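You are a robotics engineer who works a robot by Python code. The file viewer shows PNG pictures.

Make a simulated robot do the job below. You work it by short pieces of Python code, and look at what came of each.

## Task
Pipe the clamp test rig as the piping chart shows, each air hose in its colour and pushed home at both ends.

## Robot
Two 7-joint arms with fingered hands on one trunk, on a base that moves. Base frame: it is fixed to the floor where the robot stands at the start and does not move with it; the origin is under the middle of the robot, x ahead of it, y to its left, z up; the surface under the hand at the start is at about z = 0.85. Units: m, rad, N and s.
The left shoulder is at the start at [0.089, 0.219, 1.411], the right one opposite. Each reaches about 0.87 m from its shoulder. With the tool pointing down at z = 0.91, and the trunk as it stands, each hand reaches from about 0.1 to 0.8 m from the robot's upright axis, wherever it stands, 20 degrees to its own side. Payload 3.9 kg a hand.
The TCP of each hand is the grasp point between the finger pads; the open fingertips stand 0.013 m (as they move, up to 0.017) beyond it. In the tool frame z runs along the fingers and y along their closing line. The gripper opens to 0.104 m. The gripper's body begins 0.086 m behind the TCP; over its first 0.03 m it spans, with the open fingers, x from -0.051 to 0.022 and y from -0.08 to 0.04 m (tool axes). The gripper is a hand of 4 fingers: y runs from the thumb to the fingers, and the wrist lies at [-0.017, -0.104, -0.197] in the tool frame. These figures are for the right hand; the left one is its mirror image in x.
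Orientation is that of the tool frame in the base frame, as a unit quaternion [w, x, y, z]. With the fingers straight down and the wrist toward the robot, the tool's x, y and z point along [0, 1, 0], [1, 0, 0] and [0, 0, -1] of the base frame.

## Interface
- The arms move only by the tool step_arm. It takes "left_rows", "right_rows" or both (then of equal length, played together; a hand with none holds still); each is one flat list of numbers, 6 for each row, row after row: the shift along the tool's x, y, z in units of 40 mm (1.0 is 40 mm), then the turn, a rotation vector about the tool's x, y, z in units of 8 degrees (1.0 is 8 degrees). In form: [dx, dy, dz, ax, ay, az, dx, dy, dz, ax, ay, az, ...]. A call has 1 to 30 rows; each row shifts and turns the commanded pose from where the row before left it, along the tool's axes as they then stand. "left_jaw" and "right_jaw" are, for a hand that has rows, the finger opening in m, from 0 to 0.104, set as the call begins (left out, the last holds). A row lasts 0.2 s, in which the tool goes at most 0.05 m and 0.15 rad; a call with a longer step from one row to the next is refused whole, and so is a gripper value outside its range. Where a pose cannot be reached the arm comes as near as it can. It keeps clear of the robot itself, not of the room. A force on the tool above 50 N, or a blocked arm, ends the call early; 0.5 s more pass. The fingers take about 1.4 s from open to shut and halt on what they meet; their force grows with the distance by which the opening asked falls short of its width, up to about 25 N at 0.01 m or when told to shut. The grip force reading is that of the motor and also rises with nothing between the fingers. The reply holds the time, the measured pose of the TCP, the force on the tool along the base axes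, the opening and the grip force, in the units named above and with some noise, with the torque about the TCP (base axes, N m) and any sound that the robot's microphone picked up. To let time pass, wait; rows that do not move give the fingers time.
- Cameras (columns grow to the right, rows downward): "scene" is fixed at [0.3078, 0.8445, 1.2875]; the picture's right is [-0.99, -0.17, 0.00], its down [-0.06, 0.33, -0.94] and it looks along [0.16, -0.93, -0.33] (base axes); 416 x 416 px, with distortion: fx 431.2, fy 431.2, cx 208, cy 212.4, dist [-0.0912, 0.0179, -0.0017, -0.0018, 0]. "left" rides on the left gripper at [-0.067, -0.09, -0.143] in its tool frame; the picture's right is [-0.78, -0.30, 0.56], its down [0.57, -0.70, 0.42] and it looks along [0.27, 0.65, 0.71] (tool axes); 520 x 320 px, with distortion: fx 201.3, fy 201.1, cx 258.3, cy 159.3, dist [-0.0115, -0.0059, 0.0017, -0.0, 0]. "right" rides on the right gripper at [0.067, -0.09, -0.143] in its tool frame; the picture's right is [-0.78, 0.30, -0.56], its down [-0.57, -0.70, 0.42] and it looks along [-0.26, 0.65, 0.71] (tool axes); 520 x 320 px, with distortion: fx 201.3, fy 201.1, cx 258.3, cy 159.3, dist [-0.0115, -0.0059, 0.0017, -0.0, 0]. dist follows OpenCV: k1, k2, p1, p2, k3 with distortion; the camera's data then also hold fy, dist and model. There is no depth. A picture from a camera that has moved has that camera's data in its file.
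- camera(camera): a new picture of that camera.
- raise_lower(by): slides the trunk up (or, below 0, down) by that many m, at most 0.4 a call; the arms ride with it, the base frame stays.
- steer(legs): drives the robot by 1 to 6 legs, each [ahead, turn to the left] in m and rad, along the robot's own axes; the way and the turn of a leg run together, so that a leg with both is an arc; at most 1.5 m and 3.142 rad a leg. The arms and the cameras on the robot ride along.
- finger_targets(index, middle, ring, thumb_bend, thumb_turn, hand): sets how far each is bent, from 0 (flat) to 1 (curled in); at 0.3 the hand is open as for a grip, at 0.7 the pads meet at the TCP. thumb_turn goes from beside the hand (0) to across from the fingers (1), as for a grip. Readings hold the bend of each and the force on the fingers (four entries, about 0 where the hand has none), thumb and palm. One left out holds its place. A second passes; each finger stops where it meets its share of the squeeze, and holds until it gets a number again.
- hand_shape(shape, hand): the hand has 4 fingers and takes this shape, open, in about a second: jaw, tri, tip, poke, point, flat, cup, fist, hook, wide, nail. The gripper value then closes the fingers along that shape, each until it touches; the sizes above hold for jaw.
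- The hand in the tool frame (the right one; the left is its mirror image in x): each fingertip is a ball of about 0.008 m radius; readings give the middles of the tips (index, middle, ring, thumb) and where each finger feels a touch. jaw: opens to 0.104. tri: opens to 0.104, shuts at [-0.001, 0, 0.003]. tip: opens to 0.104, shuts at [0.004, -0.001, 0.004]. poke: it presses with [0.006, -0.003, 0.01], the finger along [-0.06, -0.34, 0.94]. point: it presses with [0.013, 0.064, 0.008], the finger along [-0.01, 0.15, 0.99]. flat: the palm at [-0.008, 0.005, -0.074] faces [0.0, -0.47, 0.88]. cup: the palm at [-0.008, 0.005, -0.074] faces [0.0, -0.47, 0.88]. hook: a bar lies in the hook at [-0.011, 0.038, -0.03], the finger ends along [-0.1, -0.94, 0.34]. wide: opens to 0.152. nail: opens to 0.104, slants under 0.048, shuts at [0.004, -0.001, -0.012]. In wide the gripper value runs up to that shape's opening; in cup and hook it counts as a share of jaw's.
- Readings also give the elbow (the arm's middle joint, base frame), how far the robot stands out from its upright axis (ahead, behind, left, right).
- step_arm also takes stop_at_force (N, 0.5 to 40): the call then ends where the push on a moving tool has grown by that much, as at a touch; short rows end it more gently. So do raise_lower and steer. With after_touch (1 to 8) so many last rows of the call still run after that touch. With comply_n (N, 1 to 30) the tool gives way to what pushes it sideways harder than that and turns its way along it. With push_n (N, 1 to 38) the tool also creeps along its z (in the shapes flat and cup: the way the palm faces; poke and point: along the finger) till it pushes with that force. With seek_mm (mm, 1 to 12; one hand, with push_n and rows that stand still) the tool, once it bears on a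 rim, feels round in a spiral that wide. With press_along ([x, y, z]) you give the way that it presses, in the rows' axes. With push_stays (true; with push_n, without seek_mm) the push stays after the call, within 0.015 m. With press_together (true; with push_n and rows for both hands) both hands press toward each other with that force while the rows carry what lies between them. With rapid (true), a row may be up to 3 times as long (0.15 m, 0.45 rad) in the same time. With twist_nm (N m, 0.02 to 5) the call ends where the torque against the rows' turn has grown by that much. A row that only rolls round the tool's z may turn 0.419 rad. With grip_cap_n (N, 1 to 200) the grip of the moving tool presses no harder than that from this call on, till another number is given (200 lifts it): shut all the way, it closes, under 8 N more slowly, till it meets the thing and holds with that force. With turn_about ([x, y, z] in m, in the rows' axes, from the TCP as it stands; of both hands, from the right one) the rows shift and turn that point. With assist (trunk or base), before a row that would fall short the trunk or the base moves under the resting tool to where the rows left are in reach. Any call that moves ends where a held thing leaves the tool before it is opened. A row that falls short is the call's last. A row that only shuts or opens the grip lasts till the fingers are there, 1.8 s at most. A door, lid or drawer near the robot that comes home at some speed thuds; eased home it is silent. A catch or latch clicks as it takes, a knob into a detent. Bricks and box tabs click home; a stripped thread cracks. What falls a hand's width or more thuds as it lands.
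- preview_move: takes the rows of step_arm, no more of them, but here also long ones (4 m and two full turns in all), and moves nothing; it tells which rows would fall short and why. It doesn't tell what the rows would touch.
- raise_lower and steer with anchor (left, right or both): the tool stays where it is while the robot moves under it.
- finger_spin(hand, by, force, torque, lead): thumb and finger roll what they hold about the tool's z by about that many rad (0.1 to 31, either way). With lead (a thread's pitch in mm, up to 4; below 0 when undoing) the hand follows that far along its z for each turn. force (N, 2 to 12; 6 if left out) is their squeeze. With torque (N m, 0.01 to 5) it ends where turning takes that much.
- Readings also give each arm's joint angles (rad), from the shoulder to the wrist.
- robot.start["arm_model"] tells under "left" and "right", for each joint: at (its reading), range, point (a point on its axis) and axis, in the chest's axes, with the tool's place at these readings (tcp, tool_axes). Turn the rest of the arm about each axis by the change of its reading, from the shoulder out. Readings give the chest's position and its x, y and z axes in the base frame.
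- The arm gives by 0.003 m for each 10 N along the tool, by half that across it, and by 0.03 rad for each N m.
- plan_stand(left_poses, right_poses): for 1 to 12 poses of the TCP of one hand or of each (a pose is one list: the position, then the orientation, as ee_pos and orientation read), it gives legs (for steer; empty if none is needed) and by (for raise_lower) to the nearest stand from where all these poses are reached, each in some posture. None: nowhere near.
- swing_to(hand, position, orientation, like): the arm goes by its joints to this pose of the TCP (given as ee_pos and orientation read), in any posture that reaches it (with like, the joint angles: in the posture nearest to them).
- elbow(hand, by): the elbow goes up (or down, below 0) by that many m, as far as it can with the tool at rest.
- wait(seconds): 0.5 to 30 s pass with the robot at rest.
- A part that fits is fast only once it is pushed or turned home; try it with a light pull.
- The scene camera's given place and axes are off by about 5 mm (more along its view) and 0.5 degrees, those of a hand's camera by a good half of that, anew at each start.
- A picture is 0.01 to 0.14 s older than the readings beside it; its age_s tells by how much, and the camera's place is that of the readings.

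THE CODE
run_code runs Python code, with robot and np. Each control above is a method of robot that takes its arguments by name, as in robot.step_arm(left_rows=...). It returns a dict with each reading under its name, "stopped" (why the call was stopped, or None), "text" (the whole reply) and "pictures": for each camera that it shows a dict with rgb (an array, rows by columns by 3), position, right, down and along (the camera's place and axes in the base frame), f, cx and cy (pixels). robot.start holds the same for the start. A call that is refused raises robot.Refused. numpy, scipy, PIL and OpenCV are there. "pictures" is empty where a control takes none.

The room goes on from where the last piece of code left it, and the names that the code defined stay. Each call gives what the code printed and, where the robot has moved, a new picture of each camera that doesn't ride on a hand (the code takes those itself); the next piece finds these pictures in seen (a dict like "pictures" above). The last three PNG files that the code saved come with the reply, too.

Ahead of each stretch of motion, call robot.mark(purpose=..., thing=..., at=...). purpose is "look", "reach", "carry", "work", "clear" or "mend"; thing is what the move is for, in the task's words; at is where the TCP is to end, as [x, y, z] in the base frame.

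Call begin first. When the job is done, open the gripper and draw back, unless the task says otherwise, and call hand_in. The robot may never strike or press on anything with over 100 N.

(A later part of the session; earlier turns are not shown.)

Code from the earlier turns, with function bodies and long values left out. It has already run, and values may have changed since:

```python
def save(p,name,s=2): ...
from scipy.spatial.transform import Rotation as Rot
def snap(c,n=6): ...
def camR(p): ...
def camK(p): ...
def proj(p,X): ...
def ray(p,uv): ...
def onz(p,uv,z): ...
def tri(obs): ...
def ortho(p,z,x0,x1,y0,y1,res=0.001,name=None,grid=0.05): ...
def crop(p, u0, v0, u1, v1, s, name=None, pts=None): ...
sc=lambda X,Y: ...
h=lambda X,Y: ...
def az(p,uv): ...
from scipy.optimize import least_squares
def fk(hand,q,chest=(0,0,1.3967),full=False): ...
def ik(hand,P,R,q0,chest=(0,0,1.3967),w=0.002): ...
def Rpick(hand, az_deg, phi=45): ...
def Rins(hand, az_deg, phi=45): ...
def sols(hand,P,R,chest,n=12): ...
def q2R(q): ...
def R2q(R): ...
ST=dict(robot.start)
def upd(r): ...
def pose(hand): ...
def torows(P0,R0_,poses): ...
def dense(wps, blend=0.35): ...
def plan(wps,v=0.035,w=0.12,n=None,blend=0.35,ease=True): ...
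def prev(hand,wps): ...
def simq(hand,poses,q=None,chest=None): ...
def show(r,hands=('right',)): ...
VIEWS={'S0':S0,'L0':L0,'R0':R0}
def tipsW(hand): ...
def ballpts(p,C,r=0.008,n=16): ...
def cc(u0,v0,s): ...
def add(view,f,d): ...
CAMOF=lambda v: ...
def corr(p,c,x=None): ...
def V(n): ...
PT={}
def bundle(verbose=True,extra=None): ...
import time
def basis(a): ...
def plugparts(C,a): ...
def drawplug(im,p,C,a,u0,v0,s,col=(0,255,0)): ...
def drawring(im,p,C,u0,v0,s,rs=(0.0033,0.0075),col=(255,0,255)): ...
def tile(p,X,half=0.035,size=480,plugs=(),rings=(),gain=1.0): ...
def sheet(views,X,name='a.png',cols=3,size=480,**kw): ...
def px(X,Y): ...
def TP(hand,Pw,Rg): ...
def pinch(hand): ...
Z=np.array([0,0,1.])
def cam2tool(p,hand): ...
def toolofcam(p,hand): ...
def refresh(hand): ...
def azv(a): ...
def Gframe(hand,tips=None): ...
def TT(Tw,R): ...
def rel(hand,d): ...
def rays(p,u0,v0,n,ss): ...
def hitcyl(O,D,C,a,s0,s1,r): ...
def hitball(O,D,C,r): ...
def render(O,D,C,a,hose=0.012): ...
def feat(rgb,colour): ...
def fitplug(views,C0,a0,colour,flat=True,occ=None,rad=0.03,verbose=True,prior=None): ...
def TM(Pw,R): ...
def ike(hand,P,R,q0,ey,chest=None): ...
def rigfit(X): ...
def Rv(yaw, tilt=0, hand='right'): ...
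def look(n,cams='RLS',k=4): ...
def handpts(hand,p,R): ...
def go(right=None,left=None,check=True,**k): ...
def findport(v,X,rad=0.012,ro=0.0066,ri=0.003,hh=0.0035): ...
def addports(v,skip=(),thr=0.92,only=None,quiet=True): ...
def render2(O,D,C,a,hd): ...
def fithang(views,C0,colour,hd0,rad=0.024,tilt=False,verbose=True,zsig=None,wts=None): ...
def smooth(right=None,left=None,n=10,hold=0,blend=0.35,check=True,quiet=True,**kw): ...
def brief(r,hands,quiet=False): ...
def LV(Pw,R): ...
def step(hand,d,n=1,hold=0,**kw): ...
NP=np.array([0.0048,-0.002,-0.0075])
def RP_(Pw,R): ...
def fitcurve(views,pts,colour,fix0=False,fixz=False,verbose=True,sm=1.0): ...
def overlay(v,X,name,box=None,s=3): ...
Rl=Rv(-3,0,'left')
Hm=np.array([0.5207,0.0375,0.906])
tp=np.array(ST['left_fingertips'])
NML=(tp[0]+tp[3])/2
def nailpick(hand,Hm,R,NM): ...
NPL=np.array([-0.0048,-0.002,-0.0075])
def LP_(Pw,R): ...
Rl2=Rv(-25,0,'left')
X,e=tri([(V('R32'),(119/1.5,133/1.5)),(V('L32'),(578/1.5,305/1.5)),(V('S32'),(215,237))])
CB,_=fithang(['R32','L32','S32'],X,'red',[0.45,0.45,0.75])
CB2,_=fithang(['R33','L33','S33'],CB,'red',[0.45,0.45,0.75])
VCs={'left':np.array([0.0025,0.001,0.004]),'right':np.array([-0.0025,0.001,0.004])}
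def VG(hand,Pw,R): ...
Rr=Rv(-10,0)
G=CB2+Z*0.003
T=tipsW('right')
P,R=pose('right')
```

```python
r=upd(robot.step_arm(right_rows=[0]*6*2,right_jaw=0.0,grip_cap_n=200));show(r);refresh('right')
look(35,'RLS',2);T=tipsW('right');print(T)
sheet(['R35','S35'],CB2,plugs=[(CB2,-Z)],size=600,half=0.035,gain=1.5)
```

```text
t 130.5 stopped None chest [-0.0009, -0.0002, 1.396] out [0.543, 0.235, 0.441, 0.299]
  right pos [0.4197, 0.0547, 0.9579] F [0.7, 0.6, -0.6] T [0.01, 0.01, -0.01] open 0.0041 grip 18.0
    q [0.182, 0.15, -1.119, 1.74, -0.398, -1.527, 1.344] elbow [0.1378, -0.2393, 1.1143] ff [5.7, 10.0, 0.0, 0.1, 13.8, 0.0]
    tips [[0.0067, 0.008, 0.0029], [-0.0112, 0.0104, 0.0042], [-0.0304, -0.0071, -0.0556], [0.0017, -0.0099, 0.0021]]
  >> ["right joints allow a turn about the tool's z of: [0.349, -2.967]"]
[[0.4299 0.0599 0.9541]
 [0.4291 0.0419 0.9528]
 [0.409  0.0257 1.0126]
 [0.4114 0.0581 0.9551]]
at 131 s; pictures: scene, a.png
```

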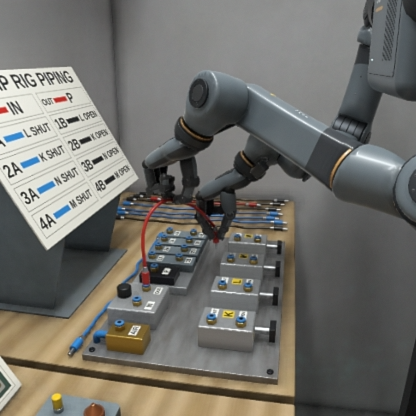

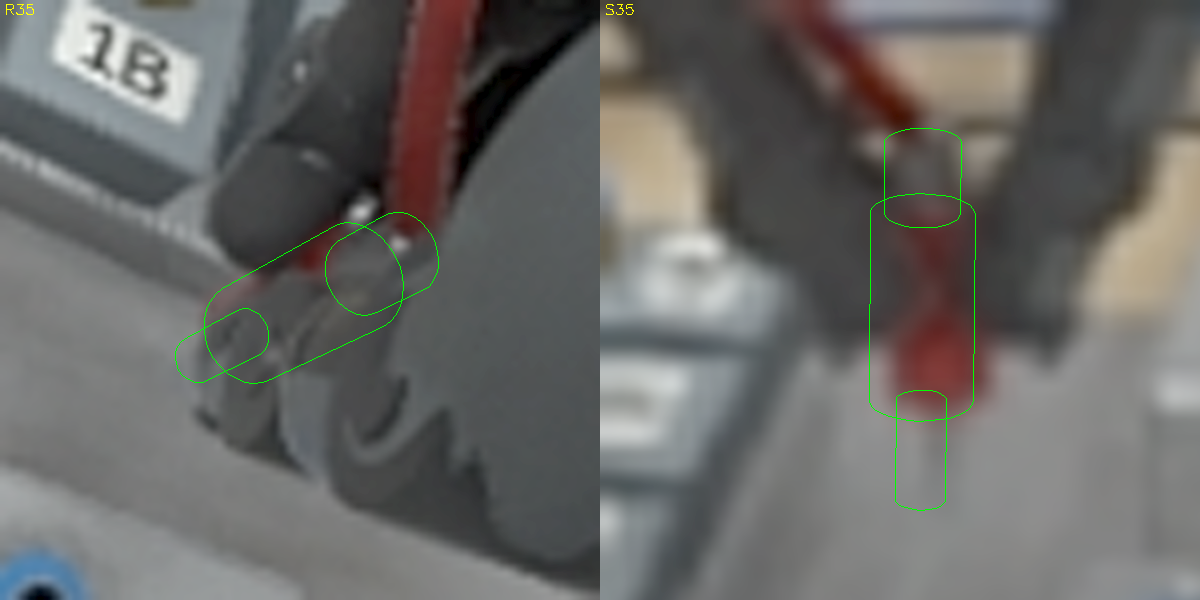

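```python
def vcentre(hand):
    tp=np.array(ST[hand+'_fingertips']);I,M,T=tp[0],tp[1],tp[3]
    s=least_squares(lambda x:[np.linalg.norm(x[:2]-I[:2])-x[2],np.linalg.norm(x[:2]-M[:2])-x[2]+0.0003,np.linalg.norm(x[:2]-T[:2])-x[2]-0.0003],[0,0,0.012])
    return np.array([s.x[0],s.x[1],(I[2]+M[2]+2*T[2])/4])
def upright(R,a):
    # turn the tool so that the tool-frame axis a points straight down
    w=R@(np.array(a)/np.linalg.norm(a));ax=np.cross(w,-Z);return Rot.from_rotvec(ax/max(np.linalg.norm(ax),1e-9)*np.arcsin(np.linalg.norm(ax))).as_matrix()@R
aT=np.array([0.02,-0.06,1.]);aT/=np.linalg.norm(aT);Vc=vcentre('right');tipT=Vc+aT*0.0275;print(Vc,tipT)
Rr=upright(Rv(18,0),aT)
def TIP(Pw,R): return np.array(Pw,float)-R@tipT,R
robot.mark(purpose='carry',thing='red plug to P',at=[float(x) for x in TIP(PT['P'],Rr)[0]])
wr=[TIP(PT['P']+[-0.04,-0.025,0.028],upright(Rv(8,0),aT)),TIP(PT['P']+Z*0.005,Rr)]
wl=[LP_([0.528,0.172,1.04],Rv(-30,0,'left')),LP_([0.552,0.203,1.018],Rv(-35,0,'left'))]
r=smooth(right=wr,left=wl,n=14,hold=2,quiet=False)
look(36,'RLS',2);P,R=pose('right');print('tip',P+R@tipT-PT['P'])
Cb=P+R@(Vc+aT*0.0025)
sheet(['R36','L36','S36'],PT['P']+Z*0.015,plugs=[(Cb,R@aT)],rings=[PT['P']],size=500,half=0.04,gain=1.5)
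```

```text
[-0.0035  0.0014  0.0028] [-0.0029 -0.0002  0.0303]
  133.9 right [0.5272, 0.1206, 0.9467] F [0.5, -1.1, 0.2] open 0.0011 grip 24.8 ff [10.9, 18.7, 0.0, 0.0, 22.7, 0.0]
  133.9 left [0.5571, 0.2042, 1.0108] F [0.8, -0.2, 0.9] open 0.0 grip 3.7 ff [0.0, 0.1, 0.0, 0.0, 0.1, 0.0]
tip [-0.0018  0.0006  0.005 ]
at 134 s; pictures: scene, a.png
```

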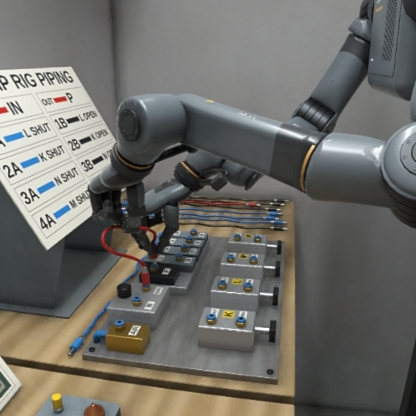

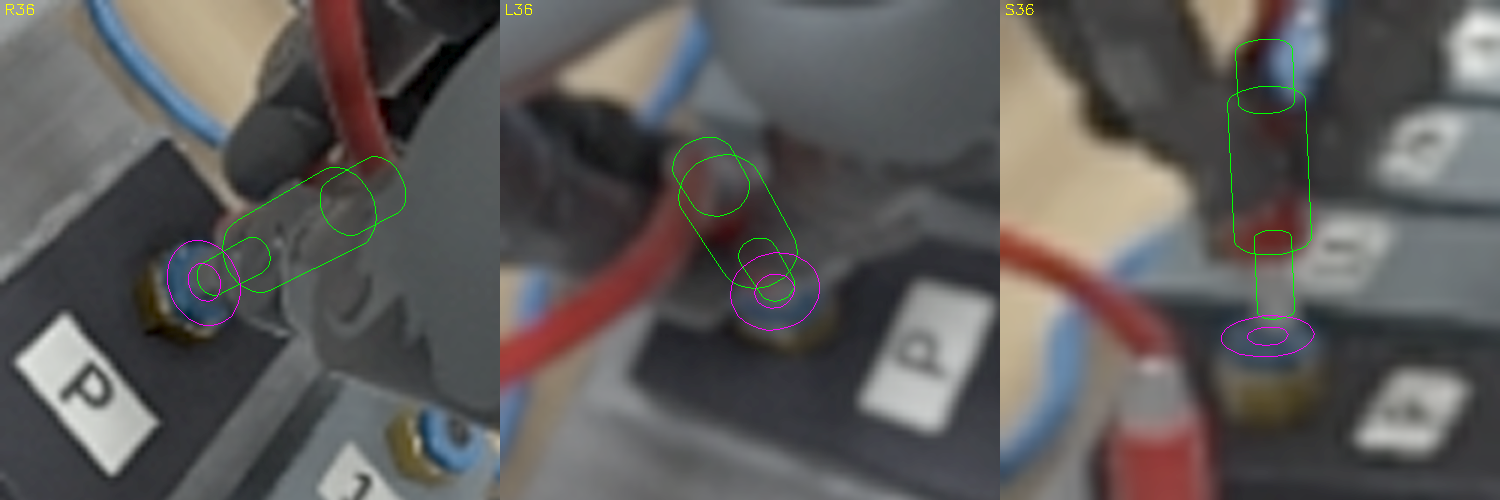

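```python
robot.mark(purpose='work',thing='red plug pushed home in P',at=[float(x) for x in TIP(PT['P']-Z*0.013,Rr)[0]])
smooth(right=[TIP(PT['P']+[0.0004,0,0.001],Rr)],n=3,hold=1,check=False)
P,R=pose('right');print('tip',P+R@tipT-PT['P'])
t0=ST['t']
r=upd(robot.step_arm(right_rows=[0]*6*5,push_n=22,seek_mm=3,press_along=[float(x) for x in aT]));brief(r,('right',));print('dt',r['t']-t0)
P,R=refresh('right');print('tip',P+R@tipT-PT['P'])
look(37,'RLS',2)
sheet(['R37','L37','S37'],PT['P']+Z*0.015,rings=[PT['P']],size=500,half=0.04,gain=1.5)
```

```text
tip [-0.0002 -0.0018  0.0024]
  >> ['the right tool went since the first touch: [-0.0011, 0.0004, -0.0104]', 'heard: snap', 'stopped in row 5 (right hand): it sank and bears again, or is held from two sides; the commanded pose is now the measured one']
  139.1 right [0.5292, 0.1193, 0.9286] F [-2.0, 0.1, 4.6] open 0.0022 grip 24.8 ff [12.3, 21.0, 0.0, 0.0, 26.1, 0.0]
dt 4.299999999999983
tip [ 0.0009 -0.0009 -0.0129]
at 139 s; pictures: scene, a.png
```

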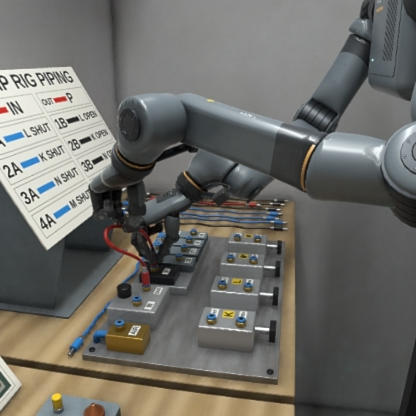

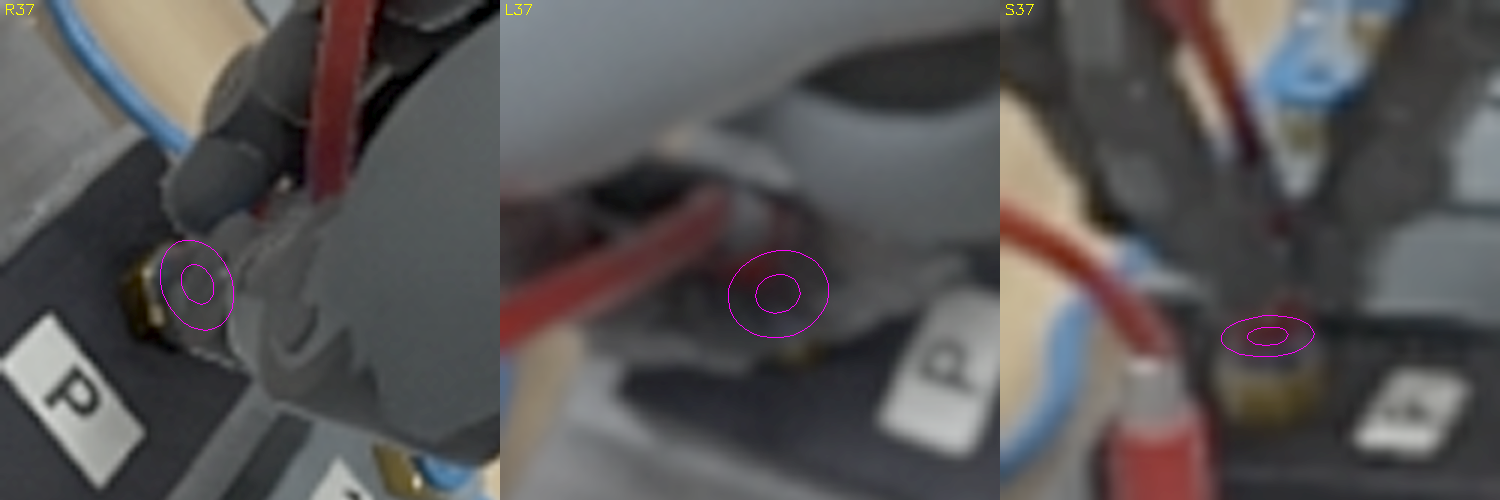

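```python
def tug(hand,d=0.008):
    z0=refresh(hand)[0][2];r=step(hand,[0,0,d],n=2,hold=2);print('  rose',round((pose(hand)[0][2]-z0)*1000,1),'mm, Fz',r[hand+'_force'][2]);return r
tug('right')
robot.mark(purpose='clear',thing='red plug in P',at=[0.5,-0.05,1.03])
r=step('right',[0,0,-0.003],right_jaw=0.028)
P,R=pose('right')
r=smooth(right=[(P+Z*0.035-R[:,0]*0.01,R),(np.array([0.51,-0.02,1.03]),Rv(35,0))],left=[LP_([0.572,0.185,0.985],Rv(-35,0,'left'))],n=10,quiet=False)
r=upd(robot.step_arm(left_rows=[0]*6,left_jaw=0.035));brief(r,('left',))
r=smooth(left=[rel('left',[-0.015,0.02,0.04]),(np.array([0.49,0.27,1.06]),Rv(-45,0,'left'))],n=8,hold=1)
look(38,'RLS',3)
save(VIEWS['R38'],'a.png',1.5);save(VIEWS['L38'],'b.png',1.5)
sheet(['R38','L38','S38'],PT['P']+Z*0.015,rings=[PT['P']],plugs=[(PT['P']+Z*0.0125,-Z)],size=400,half=0.04,name='c.png')
```

```text
140.0 right [0.5298, 0.1182, 0.9291] F [-3.0, -0.3, -8.9] open 0.0017 grip 25.1 ff [12.4, 18.4, 0.0, 0.0, 23.1, 0.0]
  rose 0.6 mm, Fz -8.9
  140.7 right [0.5318, 0.1209, 0.9321] F [0.0, -0.1, -0.6] open 0.0047 grip 0.0 ff [0.3, 0.4, 0.0, 0.0, 1.0, 0.0]
  143.7 right [0.5107, -0.02, 1.0269] F [0.4, 0.2, -0.5] open 0.029 grip 0.1 ff [0.0, 0.0, 0.1, 0.0, 0.1, 0.0]
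  143.7 left [0.5766, 0.1872, 0.9775] F [1.3, 0.8, 0.7] open 0.0 grip 2.5 ff [0.0, 0.0, 0.0, 0.0, 0.0, 0.0]
  145.0 left [0.5765, 0.1868, 0.9772] F [0.4, -0.9, -0.8] open 0.0379 grip 0.1 ff [0.1, 0.0, 0.0, 0.1, 0.0, 0.0]
at 147 s; pictures: scene, a.png, b.png, c.png
```

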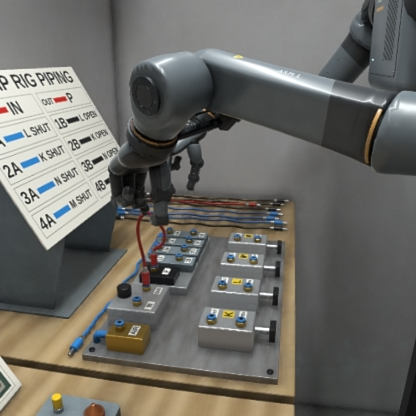

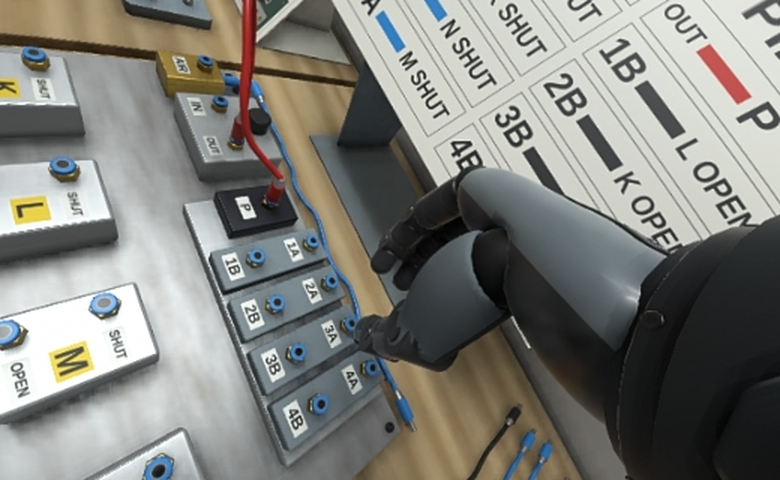

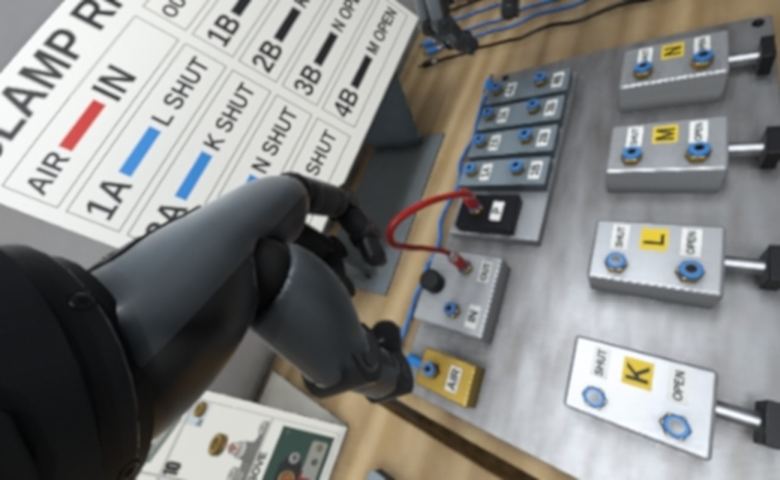

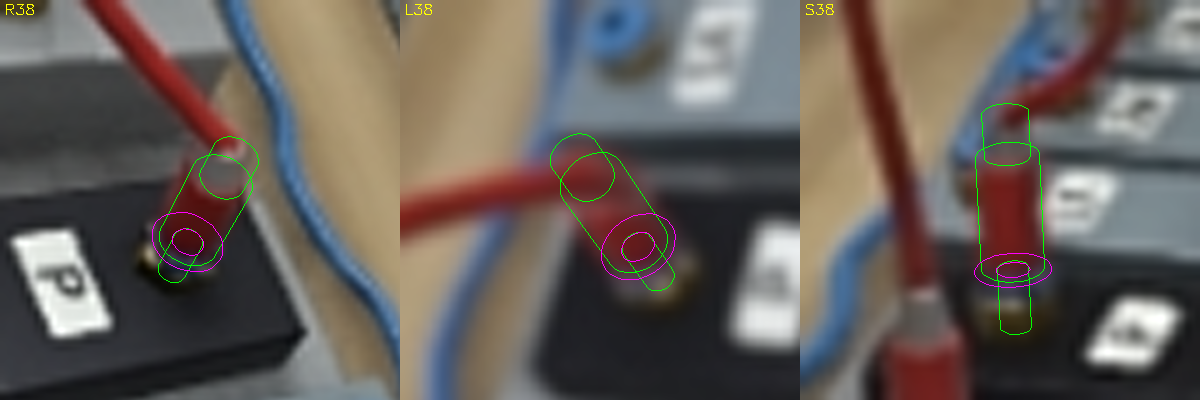

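```python
look(39,'RLS',3)
crop(VIEWS['L39'],220,60,420,280,4,'b.png')
HOSE={}
def trace(name,y0,x0,x1,colour,views=('R0',),n=17):
    pts=np.array([[x,np.interp(x,[x0,x1],y0),0.8525] for x in np.linspace(x0,x1,n)])
    X,s=fitcurve(list(views),pts,colour,fixz=True,verbose=False,sm=0.02);return X
im=ortho(V('R0'),0.8525,0.26,0.84,-0.54,-0.14,0.0006,'a.png',grid=0.02)
```

```text
at 147 s; pictures: b.png, a.png
```

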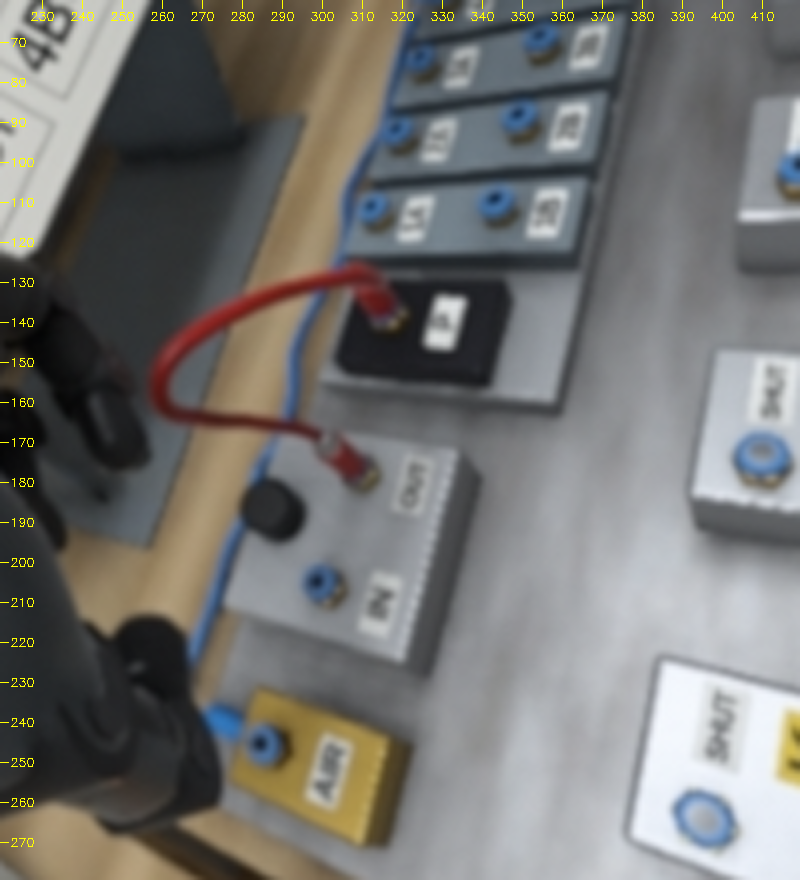

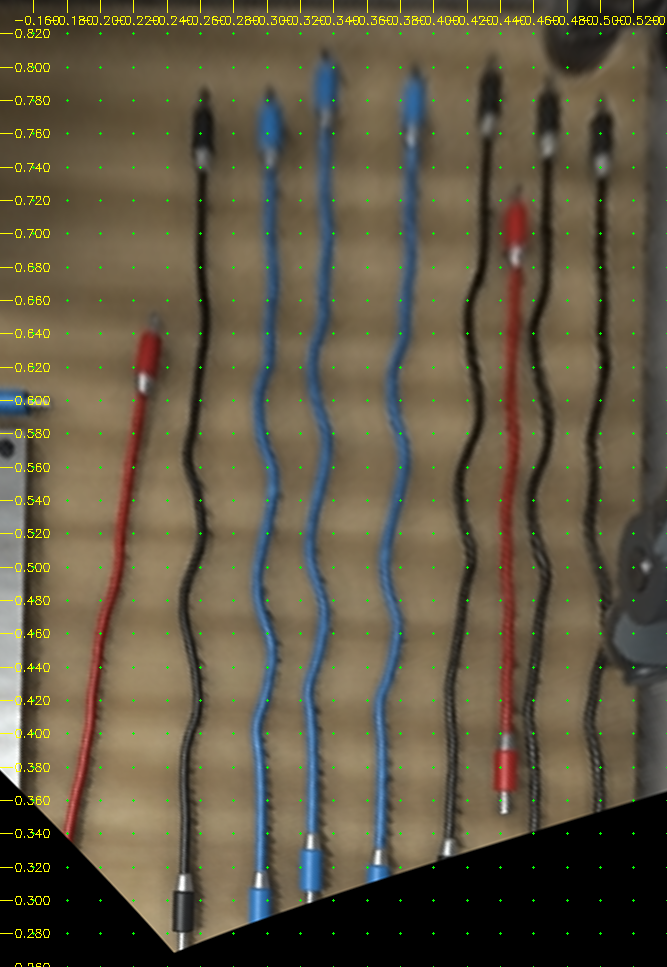

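```python
WR={'right':np.array([-0.017,-0.104,-0.197]),'left':np.array([0.017,-0.104,-0.197])}
def elbow_worst(P,R):
    S=np.array(ST['chest position'])+[0.075,-0.222,0.005];W=P+R@WR['right'];d=np.linalg.norm(W-S);u=(W-S)/d;l1,l2=0.292,0.346
    a=(l1*l1-l2*l2+d*d)/(2*d);rho=np.sqrt(max(l1*l1-a*a,0));return S[1]+a*u[1]-rho*np.sqrt(1-u[1]**2),W[1],d
def wallcheck(wps):
    o=np.array([elbow_worst(*w) for w in plan([pose('right')]+wps,n=25)]);print('  worst elbow y',o[:,0].min().round(3),'wrist y',o[:,1].min().round(3),'reach',o[:,2].min().round(3),o[:,2].max().round(3));return o[:,0].min()
def hosepoint(views,x,y,colour,z=0.8525,half=0.022):
    X,s=fitcurve(views,[[x+k*half/2,y,z] for k in(-2,-1,0,1,2)],colour,fixz=True,verbose=False,sm=0.3)
    i=np.argmin(abs(X[:,0]-x));d=X[min(i+25,199)]-X[max(i-25,0)];return X[i],np.degrees(np.arctan2(d[1],d[0]))
Hh,az=hosepoint(['R0'],0.5285,-0.26,'black');print(Hh,az)
NMR=np.array([0.0051,-0.0007,-0.0123]);Rn=Rv(88,0);Hm=np.array([Hh[0],Hh[1],0.8585])
wp=[(np.array([0.52,-0.16,0.99]),Rv(65,0)),(Hm+Z*0.025-Rn@NMR,Rn)];wallcheck(wp)
robot.mark(purpose='reach',thing='black air hose, middle',at=[float(x) for x in Hm-Rn@NMR])
upd(robot.hand_shape(shape='nail',hand='right'));upd(robot.hand_shape(shape='tri',hand='left'))
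r=smooth(right=wp,left=[(np.array([0.42,0.20,1.06]),Rv(-40,0,'left'))],n=14,hold=1,right_jaw=0.015,left_jaw=0.034,quiet=False)
look(40,'R',3);print(ST['right_joint angles'],ST['right_elbow'],tipsW('right')[[0,3]])
ortho(V('R40'),0.8525,0.46,0.58,-0.32,-0.20,0.00025,'a.png',grid=0.01)
```

```text
[ 0.5284 -0.2608  0.8525] 5.8918350243570385
  worst elbow y -0.448 wrist y -0.365 reach 0.42 0.597
  152.5 right [0.5327, -0.2614, 0.8718] F [-0.8, -0.5, 0.1] open 0.0146 grip 0.0 ff [0.1, 0.0, 0.0, 0.1, 0.1, 0.1]
  152.5 left [0.4216, 0.2012, 1.0591] F [0.4, -0.4, 0.1] open 0.0348 grip 0.2 ff [0.0, 0.0, 0.0, 0.0, 0.0, 0.0]
  err right [-1.5 -3.1  1.7] [0.2 0.1 0. ]
[0.55, 0.813, -0.81, 1.199, 1.731, -1.073, -1.473] [0.2354, -0.4039, 1.2319] [[ 0.5239 -0.2479  0.8848]
 [ 0.5317 -0.2796  0.8855]]
at 153 s; pictures: scene, a.png
```

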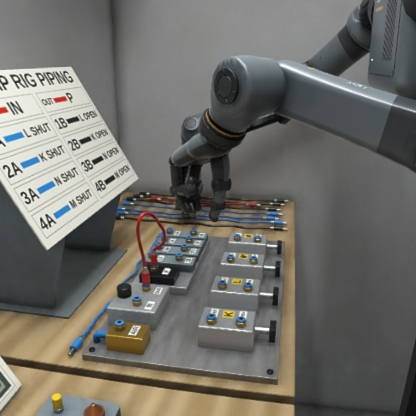

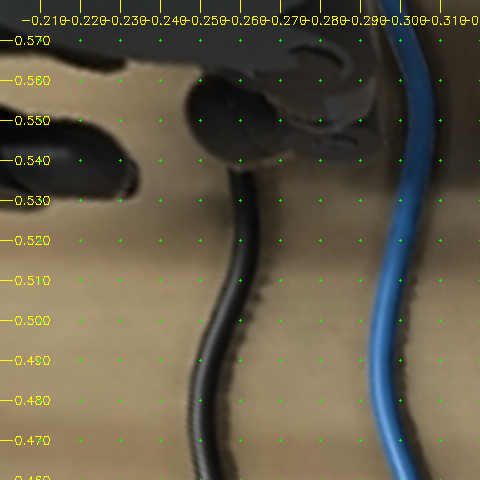

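```python
Hm=np.array([0.5285,-0.2613,0.8585])
wp=[RP_([0.528,-0.26,0.95],Rv(88)),RP_([0.51,-0.235,1.08],Rv(100)),RP_([0.43,-0.14,1.145],Rv(135))]
nailpick('right',Hm,Rn,NMR)
wallcheck(wp)
robot.mark(purpose='carry',thing='black air hose to 3B',at=[float(x) for x in wp[-1][0]])
r=smooth(right=wp,left=[(np.array([0.425,0.085,1.02]),Rv(-45,0,'left'))],n=28,hold=2,quiet=False)
print(ST['right_joint angles'],ST['right_elbow'])
time.sleep(3);look(41,'RLS',1)
save(VIEWS['R41'],'a.png',1.5);save(VIEWS['L41'],'b.png',2);crop(VIEWS['S41'],120,110,300,290,4,'c.png')
```

```text
154.5 right [0.5345, -0.2576, 0.8468] F [0.6, 0.7, -0.1] open 0.0146 grip 0.0 ff [0.0, 0.1, 0.0, 0.0, 0.0, 0.0]
  tips z [0.8583 0.8594]
  156.6 right [0.5347, -0.2572, 0.8471] F [-1.0, 1.4, 3.4] open 0.0 grip 5.0 ff [0.0, 0.1, 0.0, 0.1, 0.1, 0.1]
  tip gap [0.0077 0.0154 0.0016]
  worst elbow y -0.457 wrist y -0.363 reach 0.449 0.604
  ELBOW near wall 0.511
  163.0 right [0.4332, -0.1342, 1.1369] F [-0.4, -0.4, -0.6] open 0.0 grip 4.9 ff [0.1, 0.0, 0.0, 0.0, 0.0, 0.0]
  163.0 left [0.4268, 0.0854, 1.0189] F [-0.6, 0.1, -0.1] open 0.0348 grip 0.1 ff [0.0, 0.0, 0.0, 0.0, 0.0, 0.1]
[0.784, 1.033, -0.721, 1.995, 1.944, -1.611, -1.312] [0.2632, -0.4352, 1.3159]
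at 166 s; pictures: scene, a.png, b.png, c.png
```

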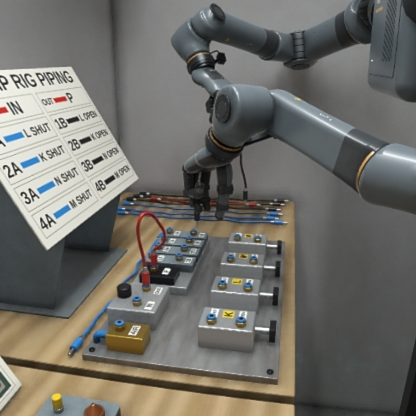

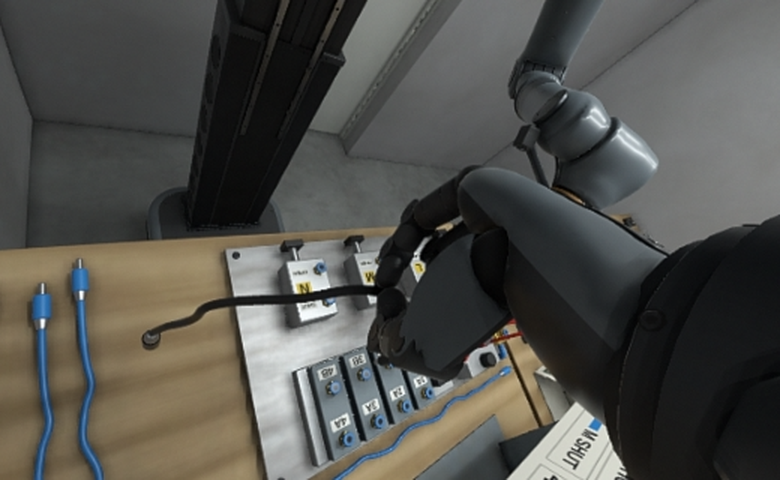

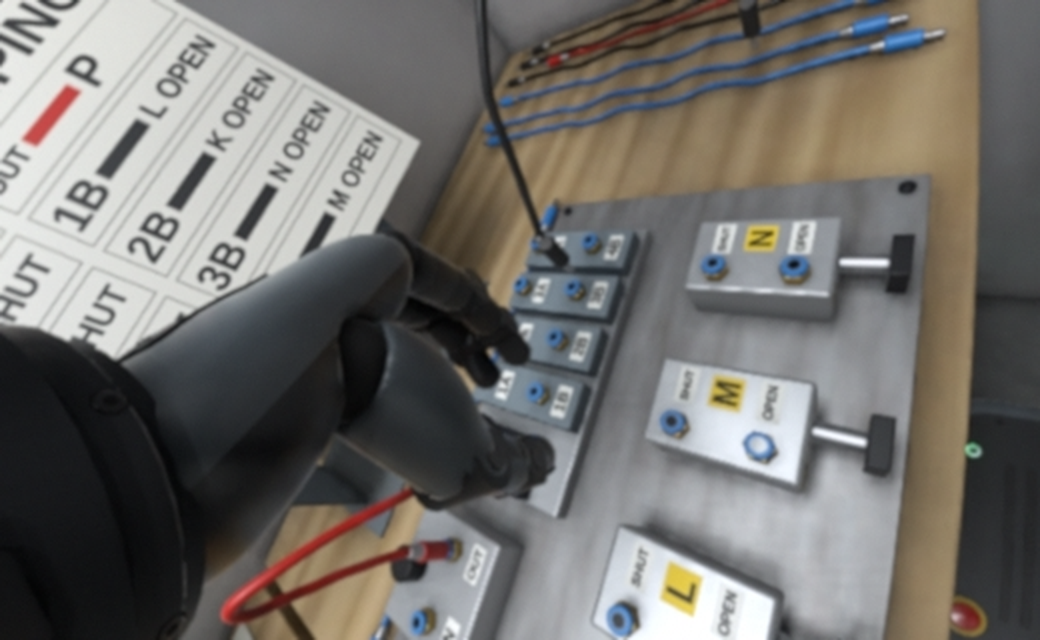

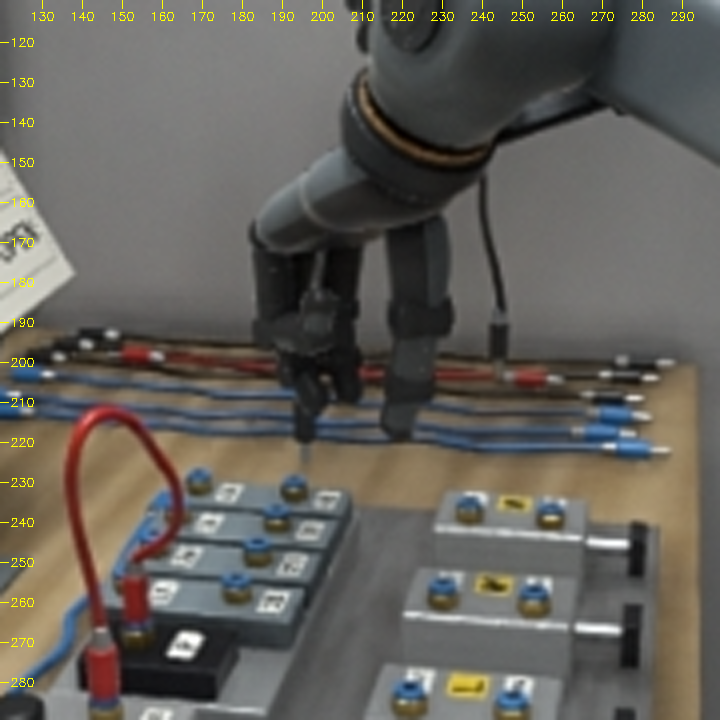

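```python
X,e=tri([(V('L41'),(551/2-.25,251/2-.25)),(V('S41'),(195.3,214.3))]);print(X,e)
def hang1(v,uv,dist):
    p=V(v);return p['position']+ray(p,uv)*dist
CB,_=fithang(['L41'],X,'black',[-0.15,-0.3,0.94],zsig=1)
XA,e=tri([(V('R41'),(150/1.5,341/1.5)),(V('S41'),(243.5,194))]);print('A',XA,e)
P,R=pose('right');print('pinch',P+R@NP,'B rel',X-P-R@NP,'A rel',XA-P-R@NP)
sheet(['L41','S41'],X,plugs=[(X,-Z)],size=500,half=0.04,gain=1.5)
```

```text
[ 0.4772 -0.0267  0.968 ] [array([0.1, 0.1]), array([-0.1, -0.1])]
hang [ 0.4743 -0.0251  0.9679]  [-0.28 -0.31  0.91] cost 38.1
A [ 0.3916 -0.2455  0.9517] [array([-0.4, -1.3]), array([-0.7,  0.1])]
pinch [ 0.4313 -0.1401  1.1442] B rel [ 0.0459  0.1133 -0.1762] A rel [-0.0397 -0.1054 -0.1925]
at 166 s; pictures: a.png
```

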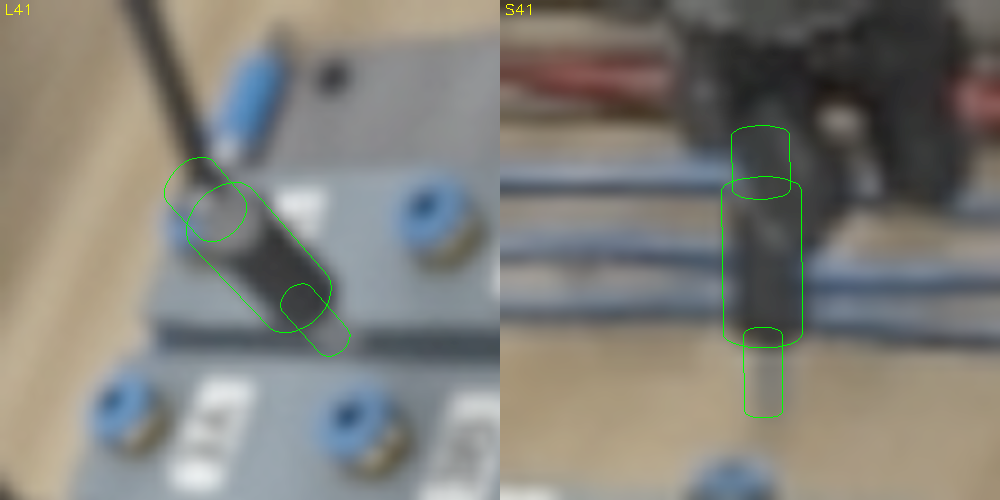

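```python
CB=X.copy()
def approach(hand,C,R,n=9,d=0.045,via=None):
    G=np.array(C)+Z*0.003;m=1 if hand=='left' else -1
    robot.mark(purpose='reach',thing='hanging plug',at=[float(x) for x in VG(hand,G,R)[0]])
    return smooth(**{hand:(via or [])+[VG(hand,G+m*R[:,0]*d+Z*0.008,R),VG(hand,G,R)],hand+'_jaw':0.032},n=n,hold=2)
Rl=Rv(-45,-10,'left')
approach('left',CB,Rl)
look(42,'RLS',1)
P,R=pose('left');print('plug in tool',R.T@(CB-P))
sheet(['R42','L42','S42'],CB,plugs=[(CB,-Z)],size=500,half=0.04,gain=1.6)
```

```text
ELBOW near wall 0.511
  err left [ 2.6 -0.8  1.9] [ 0.3 -0.2 -0.3]
plug in tool [ 0.0021 -0.0014  0.0091]
at 169 s; pictures: scene, a.png
```

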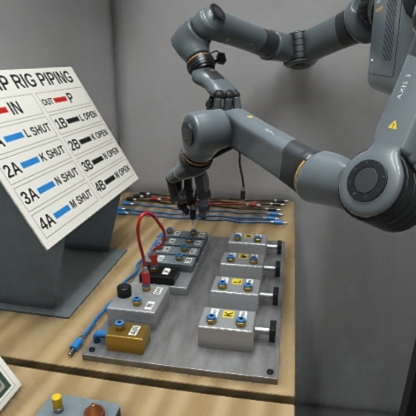

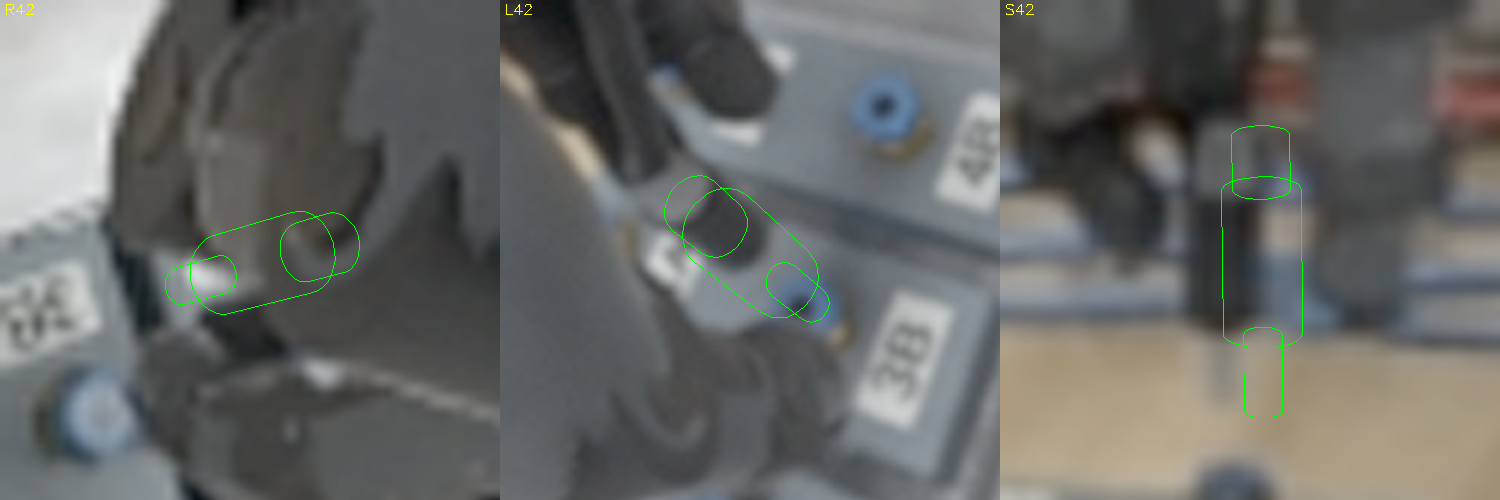

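```python
def burst(cams,n=6,dt=0.12,tag='b'):
    t0=time.time();names=[]
    for i in range(n):
        for c in cams: VIEWS[f'{c}{tag}{i}']=robot.camera(camera=CAMOF(c))['pictures'][CAMOF(c)]
        names.append(round(time.time()-t0,2));time.sleep(dt)
    return names
upd(robot.wait(seconds=0.5));print(burst('LS',6))
sheet([f'Lb{i}' for i in range(6)]+[f'Sb{i}' for i in range(6)],CB,plugs=[(CB,-Z)],size=250,cols=6,half=0.035,gain=1.6)
```

```text
[1.87, 3.32, 5.34, 7.03, 8.44, 10.25]
at 174 s; pictures: scene, a.png
```

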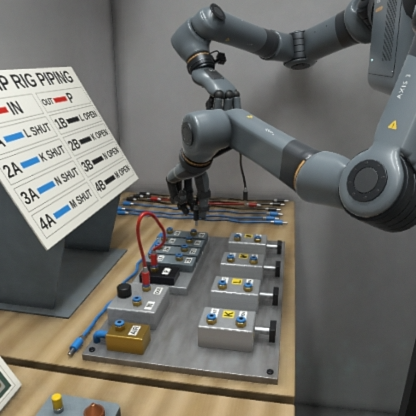

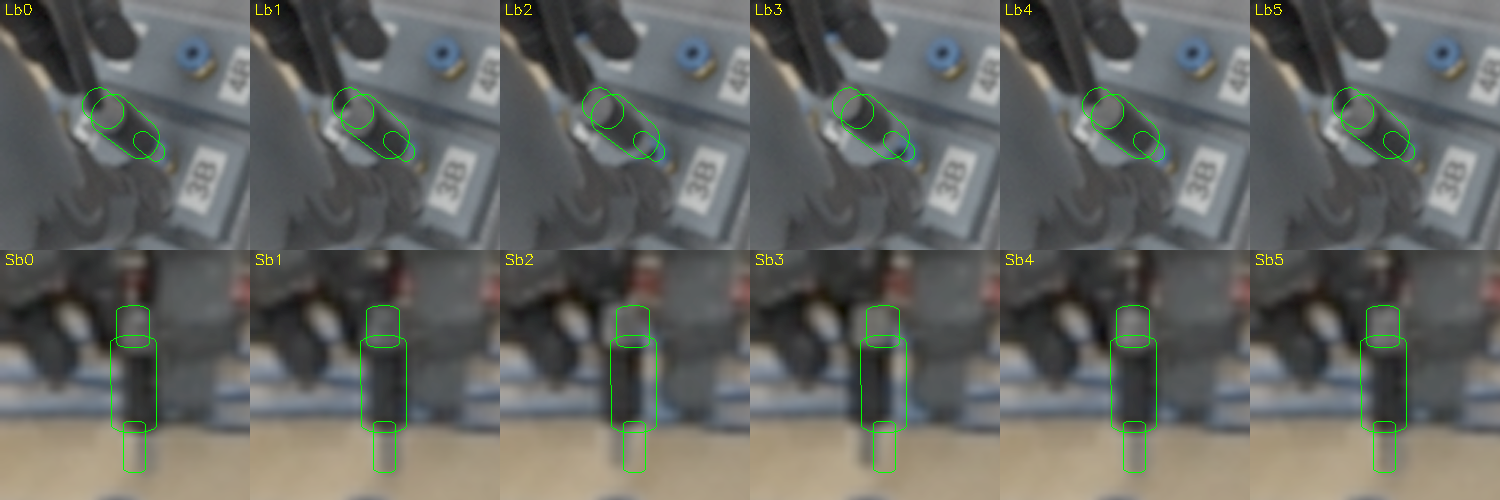

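```python
def close(hand):
    r=upd(robot.step_arm(**{hand+'_rows':[0]*6*2,hand+'_jaw':0.0},grip_cap_n=200));brief(r,(hand,));refresh(hand)
    tp=np.array(r[hand+'_fingertips']);Vc=vcentre(hand);nrm=np.cross(tp[1]-tp[0],tp[3]-tp[0]);nrm*=np.sign(nrm[2])/np.linalg.norm(nrm)
    print('  tips',tp[[0,1,3]].tolist(),'V',Vc,'normal',nrm);return Vc,nrm
Vc,nrm=close('left')
look(43,'LS',2);P,R=pose('left')
Cb=P+R@(Vc+nrm*0.004)
sheet(['L43','S43'],Cb,plugs=[(Cb,R@nrm)],size=600,half=0.035,gain=1.7)
```

```text
ELBOW near wall 0.511
  179.1 left [0.4775, -0.0279, 0.9739] F [0.4, 0.1, -0.9] open 0.0038 grip 24.1 ff [11.5, 12.1, 0.0, 0.0, 22.0, 0.0]
  tips [[-0.008, 0.0078, 0.0036], [0.0106, 0.006, 0.0039], [0.0004, -0.0113, 0.0016]] V [0.0009 0.0005 0.0027] normal [-0.0272 -0.1159  0.9929]
at 179 s; pictures: scene, a.png
```

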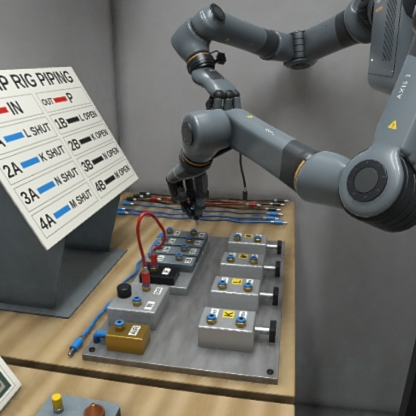

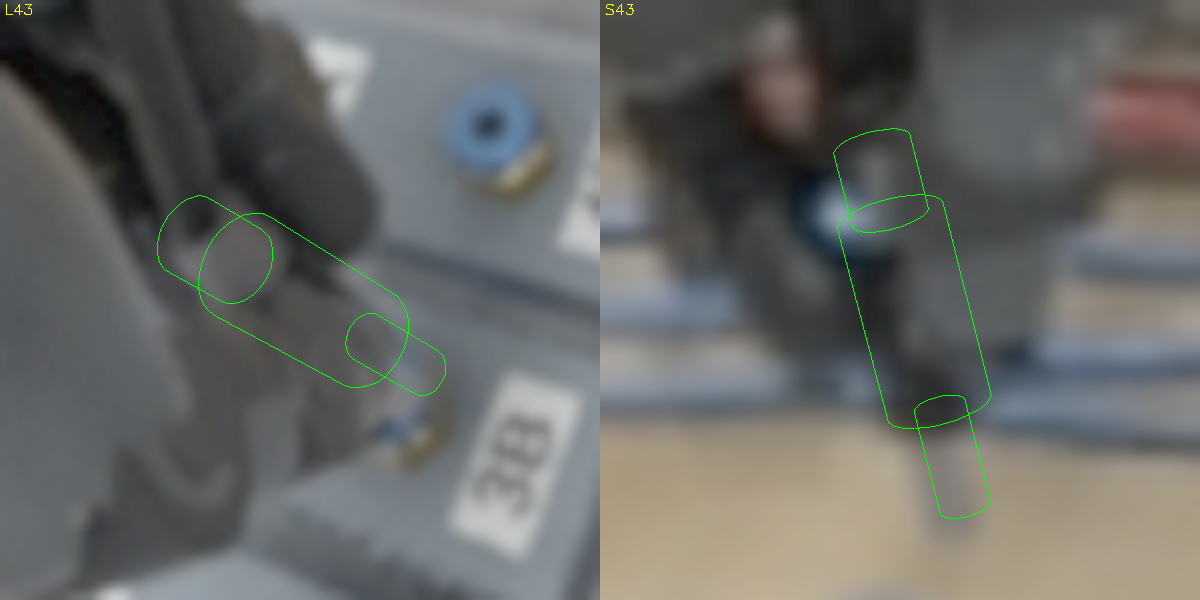

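```python
def setplug(hand,Vc,nrm,L=0.030,k=0.8):
    global aT,tipT
    P,R=pose(hand);v=R.T@(-Z);aT=k*nrm+(1-k)*v;aT/=np.linalg.norm(aT);tipT=Vc+aT*L
def tiperr(hand,port):
    P,R=refresh(hand);return P+R@tipT-PT[port]
def hoverview(hand,port,n,cams='RLS'):
    look(n,cams,2);P,R=pose(hand);print('tip-port mm',(tiperr(hand,port)*1000).round(1))
    sheet([c+str(n) for c in cams],PT[port]+Z*0.012,plugs=[(P+R@(tipT-aT*0.025),R@aT)],rings=[PT[port]],size=450,half=0.03,gain=1.6)
setplug('left',Vc,nrm)
Rl=upright(Rv(-45,0,'left'),aT)
robot.mark(purpose='carry',thing='black plug to 3B',at=[float(x) for x in TIP(PT['3B'],Rl)[0]])
wr=[RP_([0.452,-0.128,1.092],Rv(135))];wallcheck(wr)
r=smooth(left=[TIP(PT['3B']+Z*0.018,Rl),TIP(PT['3B']+Z*0.005,Rl)],right=wr,n=8,hold=2)
hoverview('left','3B',44,'LS')
```

```text
worst elbow y -0.434 wrist y -0.195 reach 0.45 0.481
  err left [-2.8  0.6 -2.9] [-0.4  0.1  0.1]
tip-port mm [-2.7  0.5  2. ]
at 182 s; pictures: scene, a.png
```

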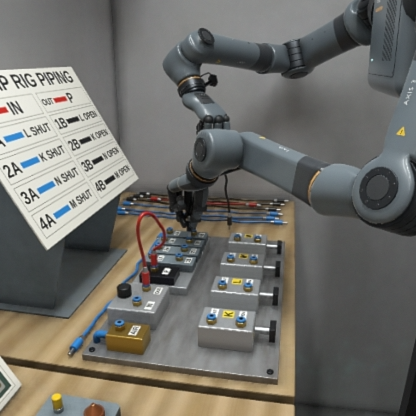

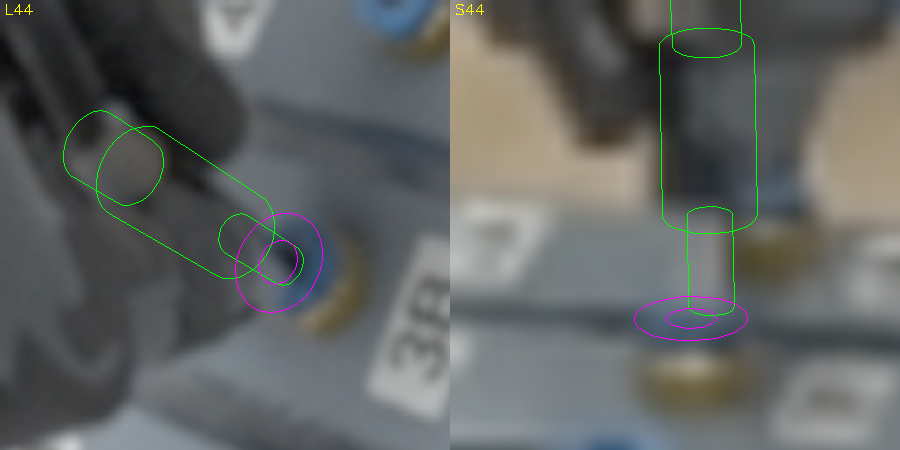

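```python
def insert(hand,port,corr=(0,0,0),push=22,seek=3):
    robot.mark(purpose='work',thing='plug pushed home in '+port,at=[float(x) for x in pose(hand)[0]-Z*(tiperr(hand,port)[2]+0.013)])
    e=tiperr(hand,port)+np.array(corr)*0.001;d=-e;d[2]=min(0,0.0015-e[2])
    if np.linalg.norm(d)>0.0006:
        P,R=pose(hand);v=R.T@d/0.04;upd(robot.step_arm(**{hand+'_rows':[float(v[0]),float(v[1]),float(v[2]),0,0,0]}))
    print('  tip-port mm',(tiperr(hand,port)*1000).round(1));t0=ST['t']
    r=upd(robot.step_arm(**{hand+'_rows':[0]*6*5},push_n=push,seek_mm=seek,press_along=[float(x) for x in aT]));brief(r,(hand,))
    e=tiperr(hand,port);print('  dt',round(r['t']-t0,1),'tip-port mm',(e*1000).round(1))
    return 'snap' in r['text']
def letgo(hand,pull=0.006):
    r=tug(hand,pull);ok=r[hand+'_force'][2]<-1.5
    robot.mark(purpose='clear',thing='plug',at=[float(x) for x in pose(hand)[0]+Z*0.06])
    r=upd(robot.step_arm(**{hand+'_rows':[0]*6,hand+'_jaw':0.03}));brief(r,(hand,));refresh(hand);return ok
ok=insert('left','3B',corr=(1.2,0,0))
if ok: letgo('left')
look(45,'LS',2)
sheet(['L45','S45'],PT['3B']+Z*0.012,plugs=[(PT['3B']+Z*0.0125,-Z)],rings=[PT['3B']],size=450,half=0.03,gain=1.6)
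```

```text
tip-port mm [-0.3 -1.6  2.2]
  >> ['the left tool went since the first touch: [-0.0003, -0.0011, -0.0141]', 'heard: snap', 'stopped in row 5 (left hand): it sank and bears again, or is held from two sides; the commanded pose is now the measured one']
  191.2 left [0.4932, -0.0318, 0.928] F [-2.5, 2.1, 4.4] open 0.004 grip 24.8 ff [14.4, 16.2, 0.0, 0.1, 24.8, 0.0]
  dt 6.7 tip-port mm [  0.   -1.7 -14.2]
  192.2 left [0.4942, -0.031, 0.9301] F [-3.4, 0.8, 0.2] open 0.0039 grip 25.4 ff [14.0, 14.9, 0.0, 0.0, 22.9, 0.0]
  rose 0.3 mm, Fz 0.2
  193.7 left [0.4951, -0.0314, 0.9325] F [0.5, 0.1, 0.2] open 0.0306 grip 0.1 ff [0.0, 0.0, 0.1, 0.0, 0.1, 0.0]
at 194 s; pictures: scene, a.png
```

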